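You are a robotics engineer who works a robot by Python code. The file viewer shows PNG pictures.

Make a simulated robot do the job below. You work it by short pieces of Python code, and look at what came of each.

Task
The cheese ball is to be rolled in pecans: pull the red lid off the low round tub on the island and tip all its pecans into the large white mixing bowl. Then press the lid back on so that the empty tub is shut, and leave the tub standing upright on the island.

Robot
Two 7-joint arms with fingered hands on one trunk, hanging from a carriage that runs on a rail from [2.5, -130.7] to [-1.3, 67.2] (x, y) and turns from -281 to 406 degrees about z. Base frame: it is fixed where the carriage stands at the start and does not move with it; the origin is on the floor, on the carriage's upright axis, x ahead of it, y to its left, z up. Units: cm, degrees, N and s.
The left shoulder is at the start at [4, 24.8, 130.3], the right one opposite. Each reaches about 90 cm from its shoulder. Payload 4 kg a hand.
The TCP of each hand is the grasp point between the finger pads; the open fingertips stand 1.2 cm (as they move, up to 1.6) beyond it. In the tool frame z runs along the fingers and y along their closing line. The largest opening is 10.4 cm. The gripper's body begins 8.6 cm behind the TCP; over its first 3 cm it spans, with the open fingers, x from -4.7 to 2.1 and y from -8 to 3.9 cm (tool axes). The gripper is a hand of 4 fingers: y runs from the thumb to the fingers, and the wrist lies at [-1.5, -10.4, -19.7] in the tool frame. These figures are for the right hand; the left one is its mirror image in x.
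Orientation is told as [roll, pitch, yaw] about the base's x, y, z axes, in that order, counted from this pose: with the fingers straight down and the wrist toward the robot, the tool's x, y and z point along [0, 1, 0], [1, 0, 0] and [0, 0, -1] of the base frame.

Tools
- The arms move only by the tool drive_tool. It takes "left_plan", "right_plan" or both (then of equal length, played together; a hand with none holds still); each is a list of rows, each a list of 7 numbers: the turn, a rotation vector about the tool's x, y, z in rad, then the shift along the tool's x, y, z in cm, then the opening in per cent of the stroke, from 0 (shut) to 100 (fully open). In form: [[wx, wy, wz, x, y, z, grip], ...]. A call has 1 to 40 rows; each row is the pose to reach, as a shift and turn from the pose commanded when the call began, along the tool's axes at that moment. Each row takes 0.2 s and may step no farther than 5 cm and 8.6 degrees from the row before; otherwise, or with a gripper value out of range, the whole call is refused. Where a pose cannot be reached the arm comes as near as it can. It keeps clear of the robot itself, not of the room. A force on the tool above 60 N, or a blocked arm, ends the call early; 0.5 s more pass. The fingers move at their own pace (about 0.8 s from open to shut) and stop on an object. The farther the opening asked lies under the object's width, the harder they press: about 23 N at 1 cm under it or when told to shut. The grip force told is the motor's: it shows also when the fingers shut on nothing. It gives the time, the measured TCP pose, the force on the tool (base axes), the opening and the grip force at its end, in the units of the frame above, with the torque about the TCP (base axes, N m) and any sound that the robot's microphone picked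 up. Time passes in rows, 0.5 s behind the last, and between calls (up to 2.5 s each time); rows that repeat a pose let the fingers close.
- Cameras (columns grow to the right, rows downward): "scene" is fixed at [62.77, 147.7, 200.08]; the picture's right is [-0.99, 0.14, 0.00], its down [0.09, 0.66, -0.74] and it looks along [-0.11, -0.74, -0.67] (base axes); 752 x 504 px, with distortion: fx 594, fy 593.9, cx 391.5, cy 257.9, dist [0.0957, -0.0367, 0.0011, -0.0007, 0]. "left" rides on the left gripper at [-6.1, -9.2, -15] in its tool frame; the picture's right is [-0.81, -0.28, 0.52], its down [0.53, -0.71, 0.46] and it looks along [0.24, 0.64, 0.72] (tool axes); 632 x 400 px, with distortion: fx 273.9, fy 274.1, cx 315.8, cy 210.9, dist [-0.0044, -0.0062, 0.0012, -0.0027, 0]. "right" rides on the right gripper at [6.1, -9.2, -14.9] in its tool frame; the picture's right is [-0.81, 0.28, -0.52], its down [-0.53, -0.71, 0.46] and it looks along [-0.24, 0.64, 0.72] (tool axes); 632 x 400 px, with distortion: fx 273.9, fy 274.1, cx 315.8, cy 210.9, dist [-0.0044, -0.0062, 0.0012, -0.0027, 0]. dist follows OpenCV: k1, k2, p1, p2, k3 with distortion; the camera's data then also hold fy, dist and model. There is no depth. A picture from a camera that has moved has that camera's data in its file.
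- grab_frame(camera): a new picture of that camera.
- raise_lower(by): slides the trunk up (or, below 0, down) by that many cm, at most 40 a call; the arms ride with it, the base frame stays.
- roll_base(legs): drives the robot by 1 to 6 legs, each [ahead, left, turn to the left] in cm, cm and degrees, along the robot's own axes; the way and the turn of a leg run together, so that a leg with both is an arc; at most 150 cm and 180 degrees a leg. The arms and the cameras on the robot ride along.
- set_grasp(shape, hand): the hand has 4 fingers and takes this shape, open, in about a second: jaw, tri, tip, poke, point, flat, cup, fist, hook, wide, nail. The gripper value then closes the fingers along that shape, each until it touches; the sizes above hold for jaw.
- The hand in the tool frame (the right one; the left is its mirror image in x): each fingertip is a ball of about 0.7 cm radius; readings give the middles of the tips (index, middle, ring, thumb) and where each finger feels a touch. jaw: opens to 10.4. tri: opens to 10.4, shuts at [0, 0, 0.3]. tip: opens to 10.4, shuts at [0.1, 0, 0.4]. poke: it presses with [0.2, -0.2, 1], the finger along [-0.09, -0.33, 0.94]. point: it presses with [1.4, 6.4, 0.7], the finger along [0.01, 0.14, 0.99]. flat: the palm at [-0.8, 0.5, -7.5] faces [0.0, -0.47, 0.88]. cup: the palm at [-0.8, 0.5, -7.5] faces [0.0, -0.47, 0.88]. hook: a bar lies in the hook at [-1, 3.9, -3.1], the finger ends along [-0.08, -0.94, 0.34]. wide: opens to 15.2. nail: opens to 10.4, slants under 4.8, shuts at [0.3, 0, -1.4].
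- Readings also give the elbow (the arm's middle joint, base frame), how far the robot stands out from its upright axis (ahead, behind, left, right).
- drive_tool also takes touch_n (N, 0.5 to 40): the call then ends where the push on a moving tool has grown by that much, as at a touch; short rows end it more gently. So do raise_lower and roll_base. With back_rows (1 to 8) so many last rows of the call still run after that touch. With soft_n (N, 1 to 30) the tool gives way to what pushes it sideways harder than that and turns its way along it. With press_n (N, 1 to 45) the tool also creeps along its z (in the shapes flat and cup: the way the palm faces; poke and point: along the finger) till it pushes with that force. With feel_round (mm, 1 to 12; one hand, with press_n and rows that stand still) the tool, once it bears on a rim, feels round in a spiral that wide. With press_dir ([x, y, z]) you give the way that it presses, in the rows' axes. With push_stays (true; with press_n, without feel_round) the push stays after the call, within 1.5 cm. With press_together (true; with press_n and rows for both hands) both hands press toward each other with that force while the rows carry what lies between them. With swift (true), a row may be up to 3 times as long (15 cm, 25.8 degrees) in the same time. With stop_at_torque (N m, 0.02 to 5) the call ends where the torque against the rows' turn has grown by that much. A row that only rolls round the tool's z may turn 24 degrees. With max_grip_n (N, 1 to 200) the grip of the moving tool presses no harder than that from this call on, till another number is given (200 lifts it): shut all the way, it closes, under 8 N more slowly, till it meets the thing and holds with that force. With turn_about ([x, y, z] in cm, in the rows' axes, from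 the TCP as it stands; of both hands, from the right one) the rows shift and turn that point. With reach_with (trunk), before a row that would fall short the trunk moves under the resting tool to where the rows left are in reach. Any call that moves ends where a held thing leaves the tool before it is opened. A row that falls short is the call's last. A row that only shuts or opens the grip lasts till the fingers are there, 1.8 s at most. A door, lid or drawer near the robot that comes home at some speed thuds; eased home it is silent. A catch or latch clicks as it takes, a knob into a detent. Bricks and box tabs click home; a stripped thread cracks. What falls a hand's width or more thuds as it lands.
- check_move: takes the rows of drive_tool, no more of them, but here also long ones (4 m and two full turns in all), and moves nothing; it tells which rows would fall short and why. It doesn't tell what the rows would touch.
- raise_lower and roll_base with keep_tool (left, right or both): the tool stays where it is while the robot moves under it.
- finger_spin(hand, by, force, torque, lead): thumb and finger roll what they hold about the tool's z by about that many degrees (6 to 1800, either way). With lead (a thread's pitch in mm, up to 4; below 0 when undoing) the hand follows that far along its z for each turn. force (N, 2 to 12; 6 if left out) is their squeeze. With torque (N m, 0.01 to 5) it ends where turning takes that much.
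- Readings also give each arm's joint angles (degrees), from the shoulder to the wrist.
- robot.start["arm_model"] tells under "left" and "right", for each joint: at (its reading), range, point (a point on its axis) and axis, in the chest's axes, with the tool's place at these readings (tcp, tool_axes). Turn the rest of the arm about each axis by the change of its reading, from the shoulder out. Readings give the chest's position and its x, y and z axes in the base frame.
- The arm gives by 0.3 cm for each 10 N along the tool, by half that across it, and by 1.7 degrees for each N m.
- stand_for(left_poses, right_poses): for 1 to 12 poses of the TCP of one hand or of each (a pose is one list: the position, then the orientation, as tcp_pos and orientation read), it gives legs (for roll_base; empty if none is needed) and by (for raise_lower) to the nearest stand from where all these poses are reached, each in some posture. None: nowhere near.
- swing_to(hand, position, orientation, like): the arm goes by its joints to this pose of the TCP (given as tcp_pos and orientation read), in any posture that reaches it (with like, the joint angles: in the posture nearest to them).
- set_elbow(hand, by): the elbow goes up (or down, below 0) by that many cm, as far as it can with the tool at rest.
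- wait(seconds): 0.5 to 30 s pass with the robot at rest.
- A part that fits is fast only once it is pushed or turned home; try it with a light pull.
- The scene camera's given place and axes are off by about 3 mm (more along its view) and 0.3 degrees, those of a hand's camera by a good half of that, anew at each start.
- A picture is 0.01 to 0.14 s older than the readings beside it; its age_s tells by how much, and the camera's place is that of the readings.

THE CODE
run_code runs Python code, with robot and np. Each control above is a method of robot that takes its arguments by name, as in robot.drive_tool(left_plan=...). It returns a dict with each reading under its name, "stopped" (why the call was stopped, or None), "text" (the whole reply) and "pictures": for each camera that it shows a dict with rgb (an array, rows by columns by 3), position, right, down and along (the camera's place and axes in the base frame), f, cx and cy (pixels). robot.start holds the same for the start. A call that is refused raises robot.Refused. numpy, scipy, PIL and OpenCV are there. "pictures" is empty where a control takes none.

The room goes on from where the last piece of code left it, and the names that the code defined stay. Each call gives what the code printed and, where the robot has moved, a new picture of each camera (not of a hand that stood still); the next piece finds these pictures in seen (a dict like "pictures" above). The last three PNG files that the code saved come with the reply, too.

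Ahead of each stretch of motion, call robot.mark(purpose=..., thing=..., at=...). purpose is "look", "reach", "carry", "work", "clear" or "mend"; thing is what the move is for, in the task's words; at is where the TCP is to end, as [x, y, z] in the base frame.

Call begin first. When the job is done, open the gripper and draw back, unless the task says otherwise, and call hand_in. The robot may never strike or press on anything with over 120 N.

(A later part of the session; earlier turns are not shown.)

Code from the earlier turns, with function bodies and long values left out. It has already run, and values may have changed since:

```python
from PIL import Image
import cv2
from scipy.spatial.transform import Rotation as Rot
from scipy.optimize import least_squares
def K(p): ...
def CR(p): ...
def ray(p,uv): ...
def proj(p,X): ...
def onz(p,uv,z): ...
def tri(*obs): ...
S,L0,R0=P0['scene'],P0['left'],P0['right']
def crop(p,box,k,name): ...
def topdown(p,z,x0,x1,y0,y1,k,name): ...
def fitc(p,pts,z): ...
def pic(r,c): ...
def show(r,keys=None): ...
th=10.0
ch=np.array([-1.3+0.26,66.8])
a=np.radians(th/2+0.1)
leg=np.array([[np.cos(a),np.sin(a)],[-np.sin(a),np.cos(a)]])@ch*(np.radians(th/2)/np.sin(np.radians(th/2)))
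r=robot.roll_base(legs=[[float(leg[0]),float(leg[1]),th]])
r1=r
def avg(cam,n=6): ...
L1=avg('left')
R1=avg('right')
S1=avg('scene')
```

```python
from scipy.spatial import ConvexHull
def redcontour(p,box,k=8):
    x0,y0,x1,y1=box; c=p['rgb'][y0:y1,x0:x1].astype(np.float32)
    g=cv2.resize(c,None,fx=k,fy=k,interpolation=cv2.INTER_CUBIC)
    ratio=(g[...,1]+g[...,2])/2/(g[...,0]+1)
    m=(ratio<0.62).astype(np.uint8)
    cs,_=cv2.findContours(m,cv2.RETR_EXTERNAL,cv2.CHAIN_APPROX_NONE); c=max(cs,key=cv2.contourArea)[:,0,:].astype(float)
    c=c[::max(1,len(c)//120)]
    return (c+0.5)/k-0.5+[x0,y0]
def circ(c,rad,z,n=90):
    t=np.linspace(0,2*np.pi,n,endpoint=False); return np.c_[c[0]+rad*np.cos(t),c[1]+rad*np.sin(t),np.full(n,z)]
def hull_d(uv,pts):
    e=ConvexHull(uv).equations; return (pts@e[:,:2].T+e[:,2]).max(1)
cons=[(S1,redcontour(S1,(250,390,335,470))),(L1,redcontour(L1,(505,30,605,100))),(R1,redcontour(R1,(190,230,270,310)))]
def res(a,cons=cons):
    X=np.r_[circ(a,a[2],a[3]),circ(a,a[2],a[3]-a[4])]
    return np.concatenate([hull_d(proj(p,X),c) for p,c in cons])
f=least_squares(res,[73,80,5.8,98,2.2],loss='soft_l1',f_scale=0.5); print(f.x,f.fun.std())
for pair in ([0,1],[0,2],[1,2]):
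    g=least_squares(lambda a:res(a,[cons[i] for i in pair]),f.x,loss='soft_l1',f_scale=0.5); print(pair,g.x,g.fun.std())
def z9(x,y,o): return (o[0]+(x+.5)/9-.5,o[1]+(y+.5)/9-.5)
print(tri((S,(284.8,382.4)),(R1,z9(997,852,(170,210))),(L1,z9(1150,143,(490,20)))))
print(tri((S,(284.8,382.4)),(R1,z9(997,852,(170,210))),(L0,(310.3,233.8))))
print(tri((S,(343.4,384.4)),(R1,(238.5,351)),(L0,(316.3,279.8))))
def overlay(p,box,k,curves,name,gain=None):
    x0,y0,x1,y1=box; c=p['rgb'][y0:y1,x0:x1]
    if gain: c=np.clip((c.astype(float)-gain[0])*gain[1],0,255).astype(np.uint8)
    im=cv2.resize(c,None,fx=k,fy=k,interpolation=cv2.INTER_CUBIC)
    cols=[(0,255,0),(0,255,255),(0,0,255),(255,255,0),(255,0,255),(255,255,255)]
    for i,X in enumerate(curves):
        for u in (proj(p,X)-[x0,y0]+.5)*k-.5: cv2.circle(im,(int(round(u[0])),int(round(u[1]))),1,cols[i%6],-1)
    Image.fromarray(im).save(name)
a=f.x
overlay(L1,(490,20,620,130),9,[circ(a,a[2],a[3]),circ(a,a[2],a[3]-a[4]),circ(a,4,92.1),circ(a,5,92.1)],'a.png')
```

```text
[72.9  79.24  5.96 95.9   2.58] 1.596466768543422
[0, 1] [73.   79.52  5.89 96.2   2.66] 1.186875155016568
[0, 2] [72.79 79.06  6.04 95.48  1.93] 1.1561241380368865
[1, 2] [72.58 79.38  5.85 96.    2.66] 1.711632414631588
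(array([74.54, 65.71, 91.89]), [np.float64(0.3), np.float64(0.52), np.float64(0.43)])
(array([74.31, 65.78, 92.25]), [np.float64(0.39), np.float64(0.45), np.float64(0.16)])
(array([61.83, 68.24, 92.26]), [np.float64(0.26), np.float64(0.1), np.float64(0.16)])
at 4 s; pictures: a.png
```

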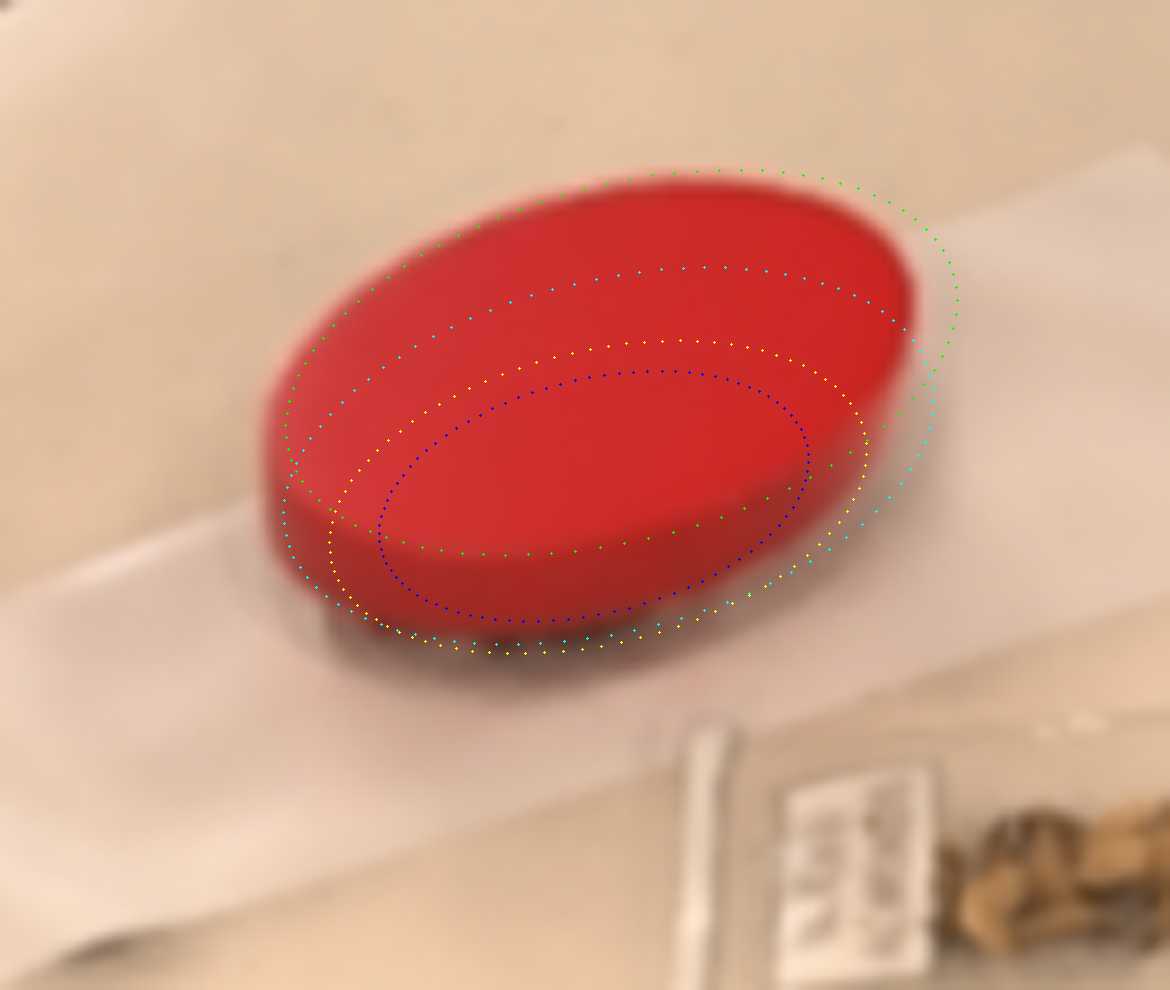

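```python
AM=robot.start['arm_model']
R_DOWN=np.array([[0,1,0],[1,0,0],[0,0,-1.]]).T
def R_from_ori(o): return Rot.from_euler('xyz',o,degrees=True).as_matrix()@R_DOWN
def ori_from_R(R): return Rot.from_matrix(R@R_DOWN.T).as_euler('xyz',degrees=True)
def pose(r,h): return np.array(r[h+'_tcp_pos'],float),R_from_ori(r[h+'_orientation'])
def chest(r): return np.array(r['chest position'],float),np.array(r['chest axes'],float).T
def fk(h,q,ch,full=False):
    m=AM[h]; R=np.eye(3); t=np.zeros(3); pts=[]; axs=[]
    for i in range(7):
        p=np.array(m['point'][i]); ax=np.array(m['axis'][i]); ax=ax/np.linalg.norm(ax)
        pts.append(R@p+t); axs.append(R@ax)
        Ri=Rot.from_rotvec(ax*np.radians(q[i]-m['at'][i])).as_matrix()
        t=R@(p-Ri@p)+t; R=R@Ri
    P=R@np.array(m['tcp'])+t; T=R@np.array(m['tool_axes']).T
    c,C=ch
    if full: return c+C@P,C@T,np.array([c+C@x for x in pts]),np.array([C@x for x in axs])
    return c+C@P,C@T
def ik(h,P,R,ch,q0,margin=3,w=0.002,elbow=None,we=0.02):
    rg=np.array(AM[h]['range']); lo,hi=rg[:,0]+margin,rg[:,1]-margin
    q0=np.clip(np.array(q0,float),lo+.01,hi-.01)
    def f(q):
        p,T,pts,_=fk(h,q,ch,True)
        e=[p-P,Rot.from_matrix(T@R.T).as_rotvec()*30,w*(q-q0)]
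        if elbow is not None: e.append([we*(pts[3][2]-elbow)])
        return np.concatenate(e)
    s=least_squares(f,q0,bounds=(lo,hi)); return s.x,np.linalg.norm(s.fun[:6])
ch=chest(r1)
for h in ('left','right'):
    p,T,pts,_=fk(h,r1[h+'_joint angles'],ch,True); print(p,ori_from_R(T),pts[3],pts[5])
    q=list(r1[h+'_joint angles'])
    for e in (2,5,10,15,20,30,144):
        q[3]=e; pts=fk(h,q,ch,True)[2]; print(e,round(np.linalg.norm(pts[5]-pts[1]),2),end='; ')
    print()
def Rdown(yaw): return R_from_ori([0,0,yaw])
for dz in (0,-4,-8):
  for yaw in (15,25,30,35,45):
    R=Rdown(yaw); P=np.array([72.9,79.4,95.0])+R@[0.55,0,0]
    q,e=ik('right',P,R,(ch[0]+[0,0,dz],ch[1]),r1['right_joint angles'],margin=0.5); print(dz,yaw,q,round(e,2))
print(robot.stand_for(right_poses=[[72.7,79.9,95.0,0,0,28]])['text'])
```

```text
[ 30.57 122.48 132.29] [ 0.05 -0.01  9.1 ] [ -4.73 124.27 126.92] [ 20.01 122.29 152.  ]
2 67.69; 5 67.8; 10 67.88; 15 67.82; 20 67.64; 30 66.89; 144 26.86; 
[ 59.24  76.69 134.29] [0.02 0.04 9.04] [ 37.78  43.52 139.44] [ 49.17  73.56 154.03]
2 67.7; 5 67.8; 10 67.88; 15 67.83; 20 67.64; 30 66.89; 144 26.86; 
0 15 [  74.35   -6.66  -84.92   26.51 -125.49   47.73 -141.7 ] 0.0
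0 25 [  73.56   -4.44  -81.72   27.98 -120.33   45.05 -156.34] 0.0
0 30 [  73.13   -4.17  -79.4    27.19 -117.18   44.17 -165.14] 0.0
0 35 [  78.37   -3.42  -99.73   27.17  -92.71   38.7  -171.5 ] 0.15
0 45 [  81.74    3.82 -106.35   41.5   -90.11   34.23 -171.5 ] 2.53
-4 15 [  77.43   -2.83  -84.56   34.41 -125.38   52.71 -139.32] 0.0
-4 25 [  76.54   -0.84  -81.73   35.44 -120.48   49.72 -153.25] 0.0
-4 30 [  76.03   -0.44  -79.79   34.88 -117.56   48.72 -161.32] 0.0
-4 35 [  75.51   -0.5   -77.42   33.55 -114.48   48.18 -170.09] 0.0
-4 45 [  84.75    5.3  -103.91   44.08  -90.11   38.08 -171.5 ] 2.15
-8 15 [  80.5    -0.81  -83.52   38.75 -124.45   56.82 -138.88] 0.0
-8 25 [  79.54    1.1   -80.85   39.64 -119.83   53.79 -152.24] 0.0
-8 30 [  78.99    1.53  -79.08   39.15 -117.12   52.75 -159.84] 0.0
-8 35 [  78.44    1.58  -76.97   38.02 -114.25   52.16 -168.02] 0.0
-8 45 [  87.59    6.48 -101.42   46.08  -90.11   41.92 -171.5 ] 1.93
legs: [[0.0, 0.0, 30.0]]
by: 0.0
at 4 s; pictures: scene
```

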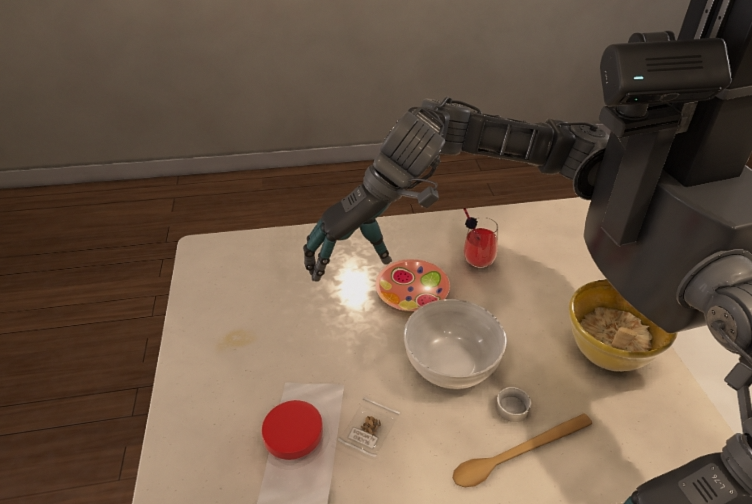

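```python
def row(cur,P,R,g):
    P0_,R0_=cur
    return [*map(float,Rot.from_matrix(R0_.T@R).as_rotvec()),*map(float,R0_.T@(np.array(P)-P0_)),float(g)]
cur=pose(r1,'right')
for yaw in (10,18,25):
    R=Rdown(yaw); P=np.array([72.9,79.4,95.0])+R@[0.55,0,0]
    c=robot.check_move(right_plan=[row(cur,P+[-3,0,20],R,100),row(cur,P+[0,0,6],R,100),row(cur,P,R,100),row(cur,P-[0,0,1],R,100)]); print(yaw,c['text'])
```

```text
10 every row is in reach
right fingertips at the last pose, as now bent (base frame): [[78.4, 81.4, 93.7], [78.8, 79.8, 93.6], [79.1, 78.1, 94.0], [67.0, 78.8, 93.8]]
18 every row is in reach
right fingertips at the last pose, as now bent (base frame): [[78.0, 82.2, 93.7], [78.7, 80.6, 93.6], [79.2, 78.9, 94.0], [67.1, 78.0, 93.8]]
25 every row is in reach
right fingertips at the last pose, as now bent (base frame): [[77.7, 82.8, 93.7], [78.5, 81.3, 93.6], [79.2, 79.7, 94.0], [67.3, 77.3, 93.8]]
at 4 s; pictures: scene
```

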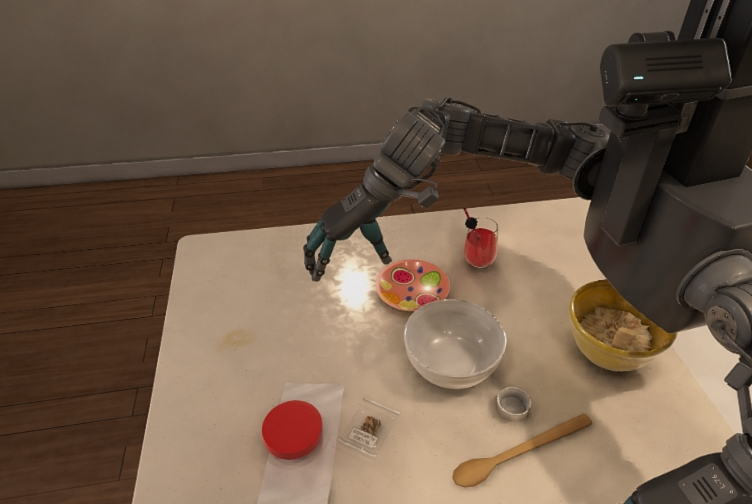

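```python
from scipy.spatial.transform import Slerp
from scipy.interpolate import CubicSpline, PchipInterpolator
CMD={'left':pose(r1,'left'),'right':pose(r1,'right')}
def ease(n,a=0.3):
    t=np.linspace(0,1,n*20+1); v=np.minimum(1,np.minimum(t,1-t)/a+0.12); s=np.r_[0,np.cumsum((v[1:]+v[:-1])/2)]; return (s/s[-1])[20::20]
def path(keys,n,a=0.3):
    # keys: list of (P,R,g), first = start; smooth curve through them
    Ps=np.array([k[0] for k in keys]); Rs=Rot.from_matrix([k[1] for k in keys]); gs=np.array([k[2] for k in keys],float)
    d=np.maximum(np.linalg.norm(np.diff(Ps,axis=0),axis=1)/5,(Rs[:-1].inv()*Rs[1:]).magnitude()/0.15)+1e-3
    u=np.r_[0,np.cumsum(d)]/d.sum(); s=np.clip(ease(n,a),0,1); u[-1]=1
    P=PchipInterpolator(u,Ps)(s); R=Slerp(u,Rs)(s).as_matrix(); g=np.interp(s,u,gs)
    return list(zip(P,R,g))
def rows(h,pl): return [row(CMD[h],*k) for k in pl]
def steps(h,pl):
    Ps=np.array([CMD[h][0]]+[k[0] for k in pl]); Rs=Rot.from_matrix([CMD[h][1]]+[k[1] for k in pl])
    return np.linalg.norm(np.diff(Ps,axis=0),axis=1).max().round(2),np.degrees((Rs[:-1].inv()*Rs[1:]).magnitude()).max().round(2)
def brief(r,hs=('left','right')):
    print('stopped:',r['stopped'])
    for l in r['text'].split('\n'):
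        if any(l.startswith(o+'_') for o in ('left','right') if o not in hs): continue
        if l.startswith(('stands out','chest axes','trunk travel','robot x')): continue
        print(l)
def go(left=None,right=None,**kw):
    global last
    a={}
    if left: a['left_plan']=rows('left',left)
    if right: a['right_plan']=rows('right',right)
    r=robot.drive_tool(**a,**kw); last=r
    for h,pl in (('left',left),('right',right)):
        if pl:
            CMD[h]=(np.array(pl[-1][0]),np.array(pl[-1][1])) if (r['stopped'] is None and 'press_n' not in kw and 'soft_n' not in kw) else pose(r,h)
    return r
def chk(left=None,right=None):
    a={}
    if left: a['left_plan']=rows('left',left); print('L steps',steps('left',left))
    if right: a['right_plan']=rows('right',right); print('R steps',steps('right',right))
    c=robot.check_move(**a); print(c['text']); return c
Rg=Rdown(15); Pg=np.array([72.8,79.4,103.5])+Rg@[0.55,0,0]
pl=path([(*CMD['right'],100),(Pg+[-2.5,-0.5,10],Rdown(14),100),(Pg,Rg,100)],11)
chk(right=pl)
robot.mark(purpose='reach',thing='red lid of the tub',at=[float(x) for x in Pg])
r=robot.set_grasp(shape='wide',hand='right'); print(r['right_fingertips'],r['right_width'],r['right_tcp_pos'])
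r=go(right=pl); brief(r)
```

```text
R steps (np.float64(4.05), np.float64(0.82))
every row is in reach
right fingertips at the last pose, as now bent (base frame): [[78.1, 81.9, 103.2], [78.6, 80.3, 103.1], [79.1, 78.6, 103.5], [66.9, 78.3, 103.3]]
[[0.67, 8.23, -1.42], [-1.17, 8.12, -1.23], [-2.77, 7.99, -1.32], [0.05, -8.38, -1.41]] 15.09 [59.29, 76.77, 134.22]
stopped: None
time_s: 7.6
left_tcp_pos: [30.59, 122.54, 132.28]
left_orientation: [0.0, 0.0, 9.0]
left_wrist_force: [-0.1, 0.0, -0.8]
left_wrist_torque: [-0.02, 0.01, 0.0]
left_width: 10.35
left_gripper_force: 0.1
left_shape: jaw
left_fingertips: [[-0.6, 5.8, 0.29], [1.11, 5.9, 0.38], [2.82, 6.02, -0.06], [0.03, -5.98, 0.18]]
left_joint angles: [-4.1, 80.1, 48.7, 112.1, 85.7, -99.4, 14.7]
left_elbow: [-4.63, 124.14, 126.96]
right_tcp_pos: [72.7, 79.87, 103.45]
right_orientation: [0.1, 0.3, 14.9]
right_wrist_force: [0.0, 0.8, 1.1]
right_wrist_torque: [0.03, 0.02, -0.01]
right_width: 15.19
right_gripper_force: 0.0
right_shape: wide
right_fingertips: [[0.67, 8.23, -1.42], [-1.11, 8.29, -1.27], [-2.8, 8.26, -1.6], [-0.01, -8.38, -1.51]]
right_joint angles: [81.5, -0.3, -85.1, 39.5, -122.6, 57.1, -138.4]
right_elbow: [37.63, 51.17, 125.89]
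right joints allow a turn about the tool's z of: [30.0, -20.0]
chest position: [-1.39, 66.89, 130.35]
at 8 s; pictures: scene, right
```

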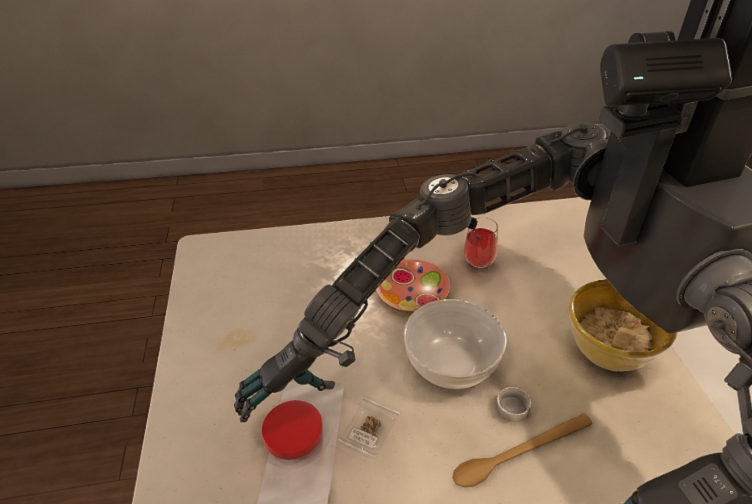

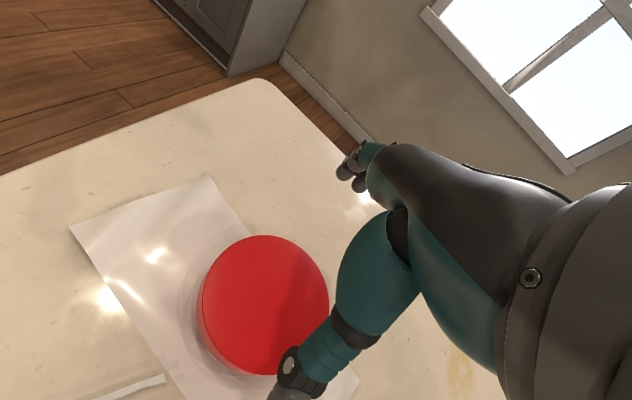

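```python
r2=r; R2=avg('right'); S2=avg('scene'); L2=avg('left')
c2=redcontour(R2,(180,220,345,390),6)
keep=~((c2[:,0]>272)&(c2[:,1]>310))
c2=c2[keep]
def res2(a,cs):
    X=np.r_[circ(a,a[2],a[3],180),circ(a,a[2],a[3]-a[4],180)]
    return np.concatenate([hull_d(proj(p,X),c) for p,c in cs])
for cs in ([(R2,c2),cons[2]],[(R2,c2),cons[0]],[(R2,c2),cons[1]],[(R2,c2)]+cons):
    g=least_squares(lambda a:res2(a,cs),[73,80,5.8,96,2.2],loss='soft_l1',f_scale=0.3); print(g.x,g.fun.std())
g=least_squares(lambda a:res2(a,[(R2,c2),cons[2]]),[73,80,5.8,96,2.2],loss='soft_l1',f_scale=0.3); a=g.x
overlay(R2,(170,215,350,395),6,[circ(a,a[2],a[3]),circ(a,a[2],a[3]-a[4])],'a.png')
crop(R2,(40,150,260,300),5,'b.png'); crop(R1,(120,190,300,370),6,'c.png')
```

```text
[72.57 79.2   5.88 95.58  2.48] 0.30801324345336634
[72.81 79.    6.15 94.93  1.24] 1.2439166077360477
[72.44 79.27  5.79 95.96  2.54] 2.137644599423875
[72.58 79.19  5.91 95.61  2.26] 1.792562572150935
at 8 s; pictures: a.png, b.png, c.png
```

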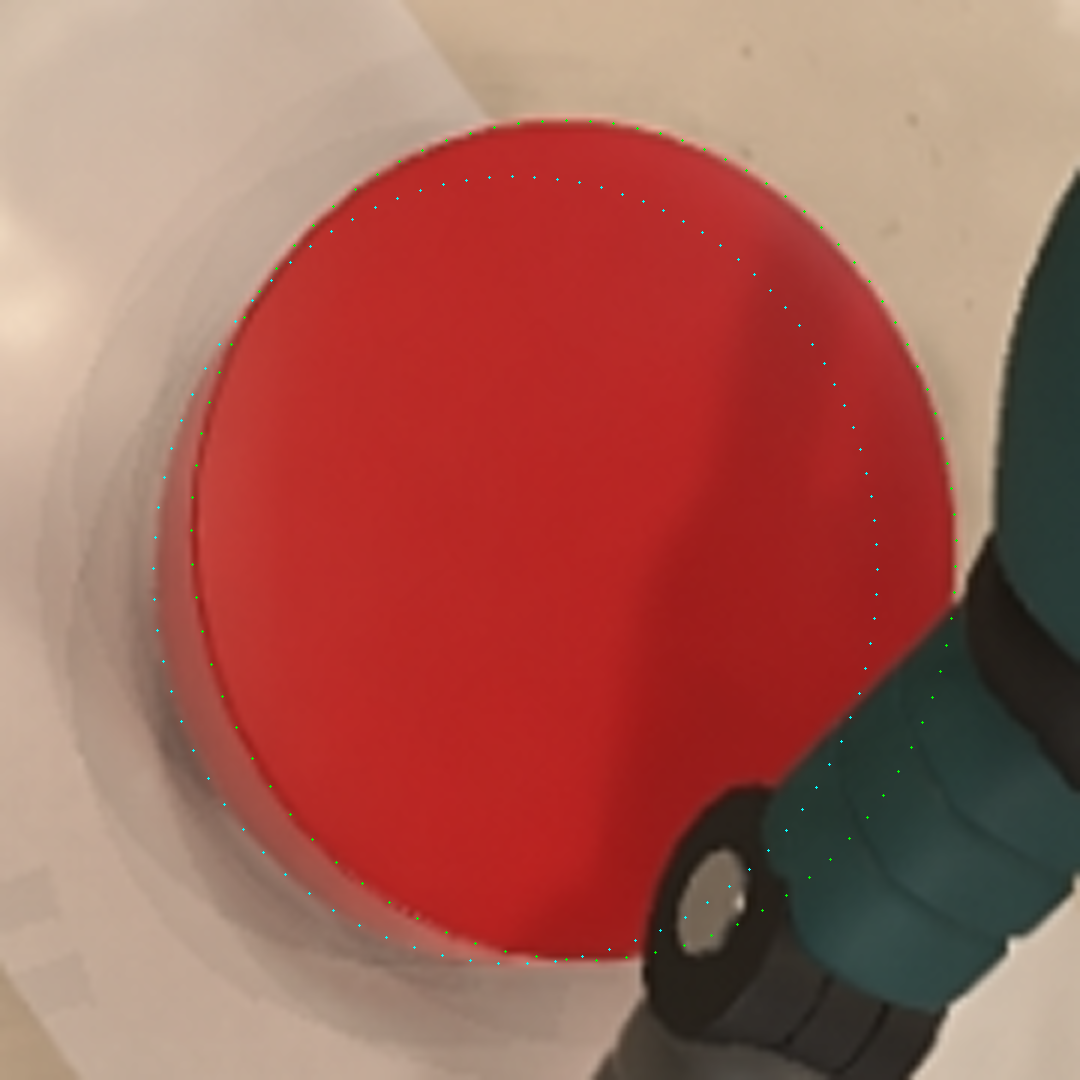

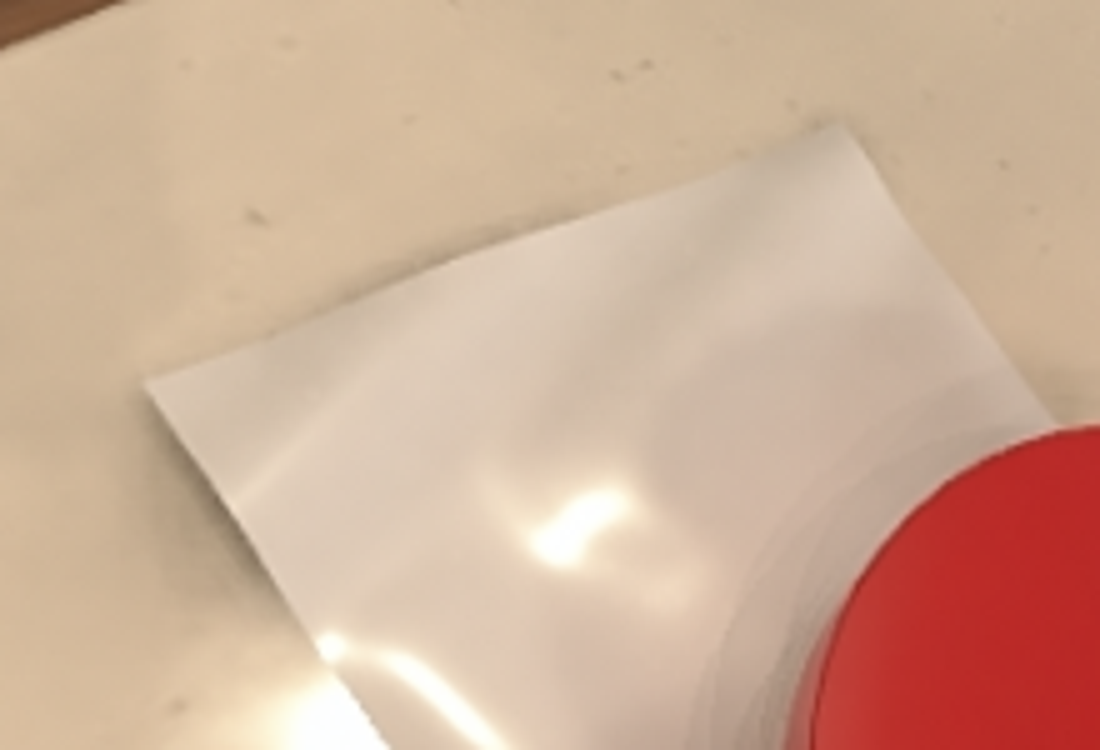

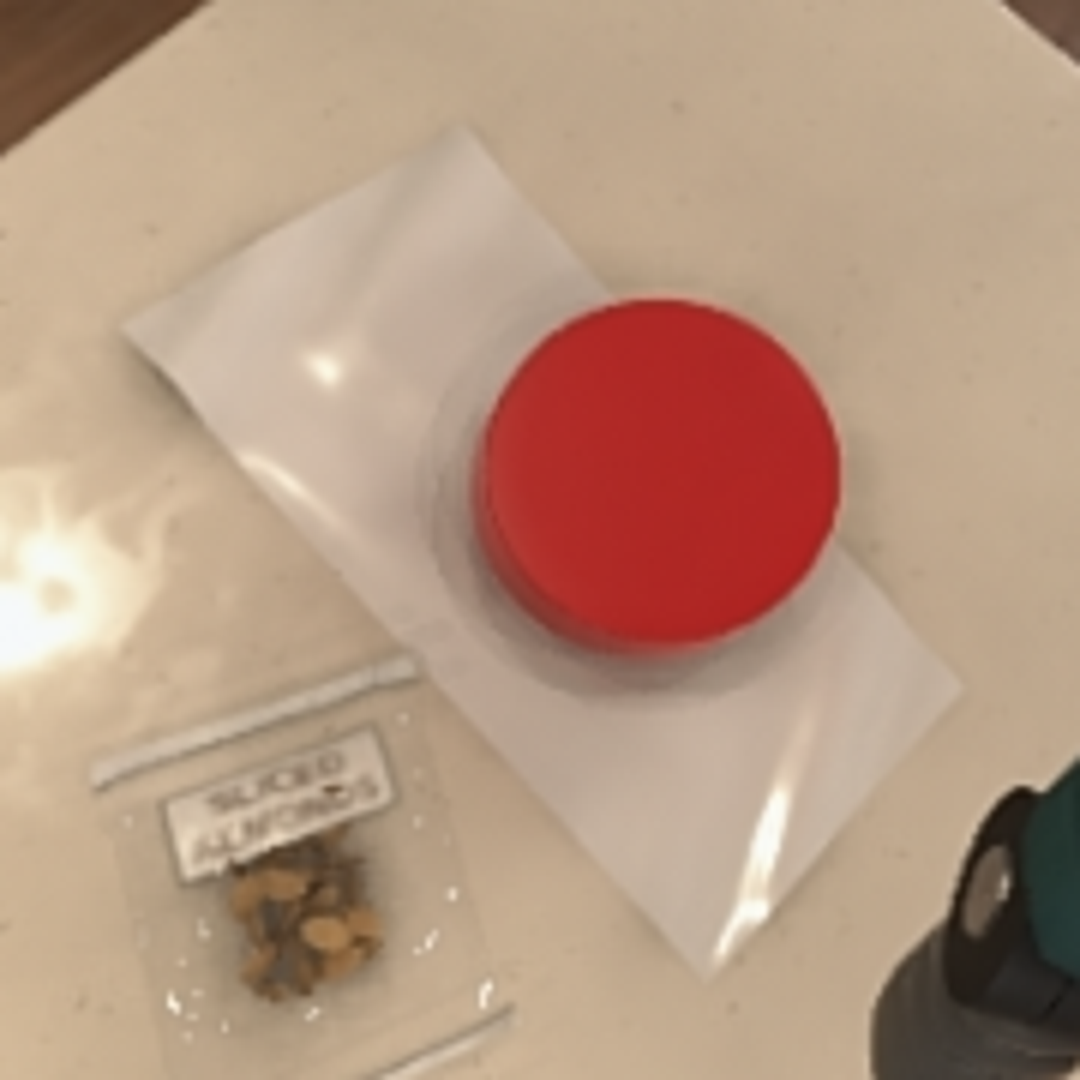

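```python
def zz(x,y,k,o): return (o[0]+(x+.5)/k-.5,o[1]+(y+.5)/k-.5)
print(tri((R2,zz(255,217,5,(40,150))),(R1,zz(152,228,6,(120,190)))))
print(tri((R2,zz(843,120,5,(40,150))),(R1,zz(465,122,6,(120,190)))))
print(tri((R2,zz(143,382,5,(40,150))),(R1,zz(120,326,6,(120,190)))))
print(tri((R2,zz(912,119,6,(170,215))),(R1,zz(797,240,6,(120,190)))))
# plane sweep on the speckled top
def ortho(p,z,x0,x1,y0,y1,k=8):
    xs=np.arange(x0,x1,1/k); ys=np.arange(y1,y0,-1/k); X,Y=np.meshgrid(xs,ys)
    uv=proj(p,np.c_[X.ravel(),Y.ravel(),np.full(X.size,z)]).reshape(*X.shape,2).astype(np.float32)
    g=cv2.remap(p['rgb'].astype(np.float32).mean(2),uv[...,0],uv[...,1],cv2.INTER_CUBIC)
    return cv2.GaussianBlur(g,(0,0),1.5)-cv2.GaussianBlur(g,(0,0),5)
for z in np.arange(89.5,93,0.5):
    A=ortho(R2,z,81,98,78,98);B=ortho(R1,z,81,98,78,98)
    cc=cv2.matchTemplate(A,B[12:-12,12:-12],cv2.TM_CCOEFF_NORMED); i=np.unravel_index(cc.argmax(),cc.shape); print(z,cc.max().round(2),(np.array(i)-12)/8)
print(fitc(R2,[(0,0)]*0+[zz(*u,6,(170,215)) for u in [(195,520),(215,690),(300,840),(420,920),(560,957),(560,121),(750,175),(900,330),(955,540),(350,195),(240,335)]],95.6))
```

```text
(array([70.04, 97.11, 91.18]), [np.float64(0.02), np.float64(0.02)])
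(array([79.64, 92.82, 91.74]), [np.float64(0.01), np.float64(0.01)])
(array([66.96, 95.33, 91.4 ]), [np.float64(0.05), np.float64(0.05)])
(array([79.32, 80.25, 99.07]), [np.float64(0.78), np.float64(0.78)])
89.5 0.65 [-0.12  0.62]
90.0 0.57 [0.   0.38]
90.5 0.3 [0.   0.12]
91.0 0.2 [0. 0.]
91.5 0.18 [ 0.   -0.12]
92.0 0.18 [ 0.   -0.25]
92.5 0.15 [ 0.   -0.38]
(array([72.54, 79.18,  5.87]), np.float64(0.03964125934239814))
at 8 s; pictures: none, as the robot has not moved
```

```python
LID0=np.array([72.56,79.2,95.6])
Pg=np.array([LID0[0],LID0[1],94.5])+Rg@[0.55,0,0]+[0.05,0,0]
pl=path([(*CMD['right'],100),(Pg,Rg,86)],6)
chk(right=pl)
robot.mark(purpose='reach',thing='red lid of the tub',at=[float(x) for x in Pg])
r=go(right=pl); brief(r,['right'])
```

```text
R steps (np.float64(1.95), np.float64(0.0))
every row is in reach
right fingertips at the last pose, as now bent (base frame): [[80.2, 82.3, 95.9], [80.7, 80.7, 95.8], [81.2, 79.0, 96.2], [64.3, 77.4, 96.0]]
stopped: None
time_s: 9.2
right_tcp_pos: [72.43, 79.71, 94.48]
right_orientation: [0.1, 0.3, 14.9]
right_wrist_force: [0.3, -0.3, 0.7]
right_wrist_torque: [-0.01, -0.02, 0.0]
right_width: 13.13
right_gripper_force: 0.0
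right_shape: wide
right_fingertips: [[0.55, 7.05, -0.53], [-1.07, 7.21, -0.45], [-2.74, 7.27, -0.76], [-0.02, -7.24, -0.59]]
right_joint angles: [74.6, -4.1, -88.1, 31.1, -124.4, 48.1, -138.6]
right_elbow: [36.04, 53.28, 122.1]
right joints allow a turn about the tool's z of: [20.0, -20.0]
chest position: [-1.39, 66.89, 130.35]
at 9 s; pictures: scene, right
```

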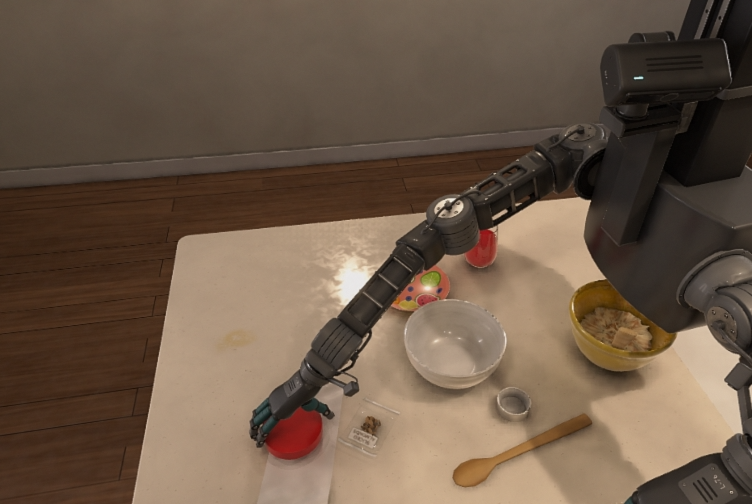

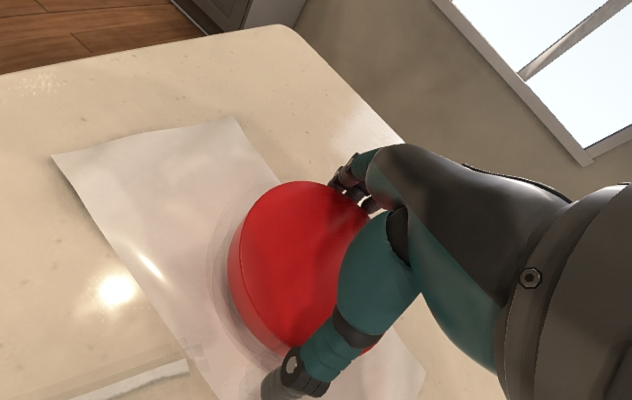

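```python
r3=r; R3=avg('right'); S3=avg('scene')
c3=redcontour(R3,(215,165,385,365),6)
c3=c3[(c3[:,0]<295)|((c3[:,1]<190)&(c3[:,0]<325))]
c3=c3[~((c3[:,0]>285)&(c3[:,1]>330))]
g=least_squares(lambda a:res2(a,[(R3,c3),(R2,c2),cons[2]]),[73,80,5.8,96,2.2],loss='soft_l1',f_scale=0.3); a=g.x; print(a,g.fun.std())
def tips(r,h):
    P,R=pose(r,h); return P+np.array(r[h+'_fingertips'])@R.T
T=tips(r3,'right'); print(T, np.linalg.norm(T[:,:2]-a[:2],axis=1))
overlay(R3,(205,140,405,400),4,[circ(a,a[2],a[3]),circ(a,a[2],a[3]-a[4]),T],'a.png')
overlay(S3,(230,360,360,480),8,[circ(a,a[2],a[3]),circ(a,a[2],a[3]-a[4]),T],'b.png')
```

```text
[72.59 79.15  5.89 95.51  2.38] 0.7666742427500769
[[79.1  82.05 94.97]
 [79.68 80.53 94.89]
 [80.16 78.93 95.2 ]
 [65.44 77.83 95.11]] [7.14 7.22 7.58 7.26]
at 9 s; pictures: a.png, b.png
```

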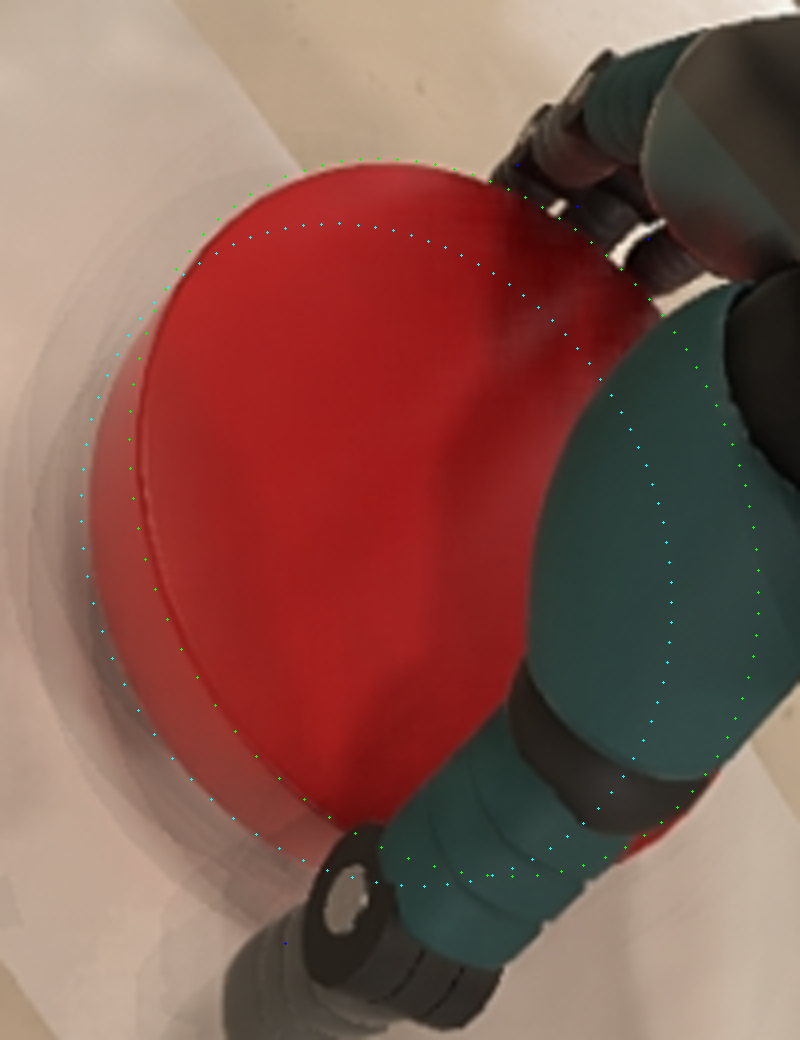

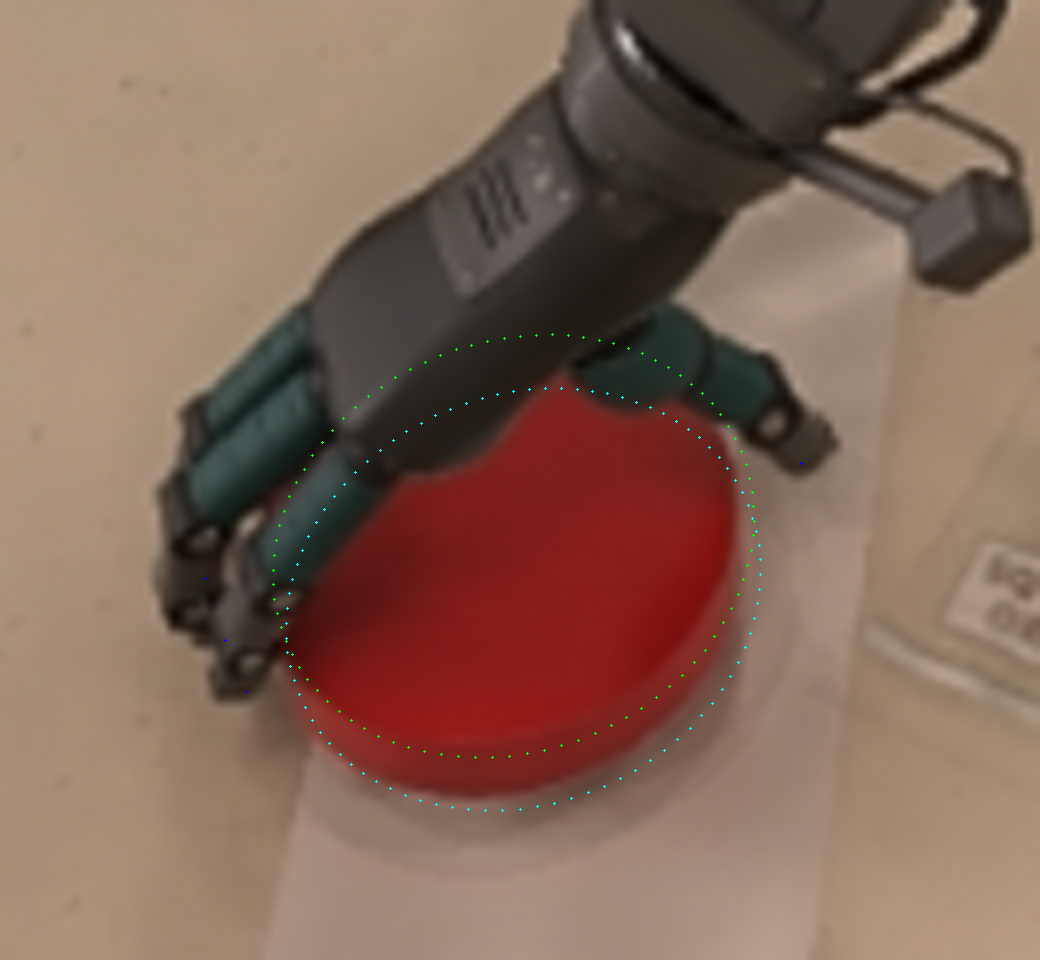

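```python
e3=[zz(*u,4,(205,140)) for u in [(140,450),(166,600),(226,718),(300,795),(160,322),(210,240),(290,181),(390,163),(480,178),(600,250),(655,305),(715,777),(640,852)]]
e2=[zz(*u,6,(170,215)) for u in [(195,520),(215,690),(300,840),(420,920),(560,957),(560,121),(750,175),(900,330),(955,540),(350,195),(240,335)]]
for z in (95,95.25,95.5,95.75): print(z,fitc(R3,e3,z),fitc(R2,e2,z))
print(R3['position'],R2['position'])
```

```text
95 (array([73.  , 78.85,  6.12]), np.float64(0.023149003100173975)) (array([72.81, 79.06,  6.03]), np.float64(0.04068125740122796))
95.25 (array([72.8 , 78.92,  6.01]), np.float64(0.022749054877985737)) (array([72.7 , 79.11,  5.96]), np.float64(0.04024792487671711))
95.5 (array([72.61, 78.99,  5.9 ]), np.float64(0.02234910665579867)) (array([72.58, 79.16,  5.9 ]), np.float64(0.03981459235220154))
95.75 (array([72.41, 79.07,  5.8 ]), np.float64(0.02194915843361141)) (array([72.47, 79.2 ,  5.83]), np.float64(0.03938125982769182))
[ 61.7   82.96 109.47] [ 62.15  83.4  118.47]
at 9 s; pictures: none, as the robot has not moved
```

```python
LID0=np.array([72.6,79.07,95.5])
Pg=np.array([LID0[0],LID0[1],94.35])+Rg@[0.55,0,0]+[0.03,0,0]
robot.mark(purpose='reach',thing='red lid of the tub',at=[float(x) for x in Pg])
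r=go(right=[(Pg,Rg,82),(Pg,Rg,64),(Pg,Rg,64)]); brief(r,['right']); print(tips(r,'right'))
```

```text
stopped: None
time_s: 10.8
right_tcp_pos: [72.41, 79.64, 94.52]
right_orientation: [0.3, -0.1, 15.0]
right_wrist_force: [-0.6, -1.0, 3.4]
right_mean force: [-0.47, -0.25, 3.18]
right_wrist_torque: [0.07, -0.16, 0.02]
right_width: 11.47
right_gripper_force: 9.4
right_shape: wide
right_fingertips: [[0.62, 6.44, -0.02], [-1.12, 6.3, 0.2], [-2.8, 5.99, -0.06], [0.1, -6.46, -0.17]]
right_touch: [[0.58, 5.72, -1.23], [-1.08, 5.71, 0.1], [-2.47, 5.38, -0.34], [-0.04, -5.87, -1.32]]
right_joint angles: [74.5, -3.8, -88.2, 31.6, -124.8, 47.8, -138.1]
right_elbow: [36.52, 53.29, 121.84]
right joints allow a turn about the tool's z of: [20.0, -20.0]
chest position: [-1.37, 66.9, 130.35]
[[78.47 81.91 94.55]
 [78.79 80.19 94.33]
 [78.92 78.49 94.58]
 [66.14 78.06 94.68]]
at 11 s; pictures: scene, right
```

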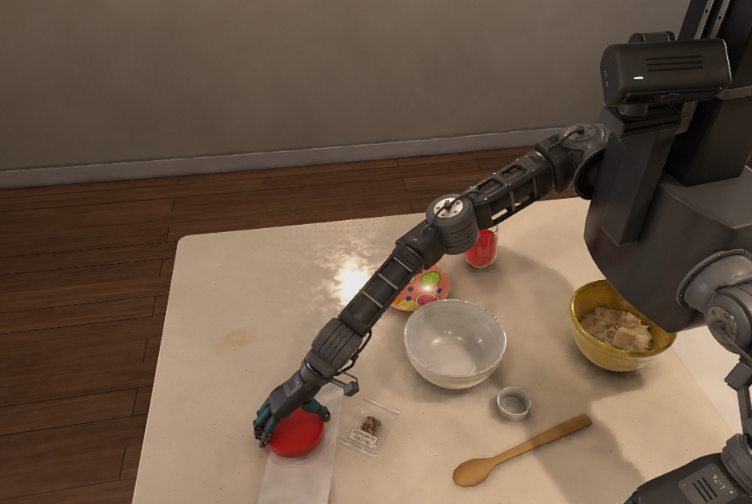

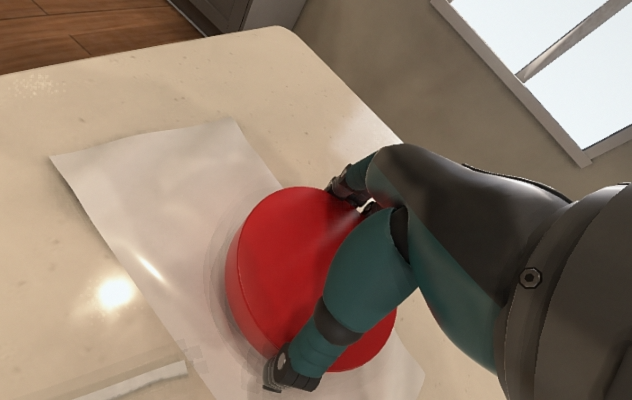

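```python
r4=r
robot.mark(purpose='work',thing='red lid of the tub',at=[float(x) for x in Pg+[0,0,2]])
r=go(right=[(Pg+[0,0,dz],Rg,0) for dz in (0.1,0.3,0.7,1.2,1.7,2.0,2.0,2.0)]); brief(r,['right']); print(tips(r,'right'))
r5=r; L5=avg('left'); R5=avg('right'); S5=avg('scene')
crop(L5,(490,0,620,130),8,'a.png'); crop(S5,(230,360,360,480),8,'b.png')
```

```text
stopped: None
time_s: 12.6
right_tcp_pos: [72.31, 79.62, 96.36]
right_orientation: [0.2, 0.2, 14.9]
right_wrist_force: [0.0, -0.3, -0.9]
right_mean force: [0.19, 0.18, -0.92]
right_wrist_torque: [0.01, 0.01, -0.02]
right_width: 11.12
right_gripper_force: 22.5
right_shape: wide
right_fingertips: [[0.7, 6.52, 0.05], [-1.12, 6.3, 0.2], [-2.69, 5.89, 0.09], [0.06, -6.3, 0.01]]
right_touch: [[0.68, 5.83, -0.88], [-1.12, 5.88, 0.27], [-2.61, 5.5, -0.33], [0.08, -5.73, -1.21]]
right_joint angles: [76.2, -2.8, -87.8, 33.8, -123.9, 50.2, -138.1]
right_elbow: [36.63, 52.61, 123.09]
right joints allow a turn about the tool's z of: [20.0, -20.0]
chest position: [-1.4, 66.89, 130.35]
[[78.43 81.97 96.29]
 [78.69 80.16 96.13]
 [78.69 78.54 96.24]
 [66.21 78.06 96.37]]
at 13 s; pictures: scene, right, a.png, b.png
```

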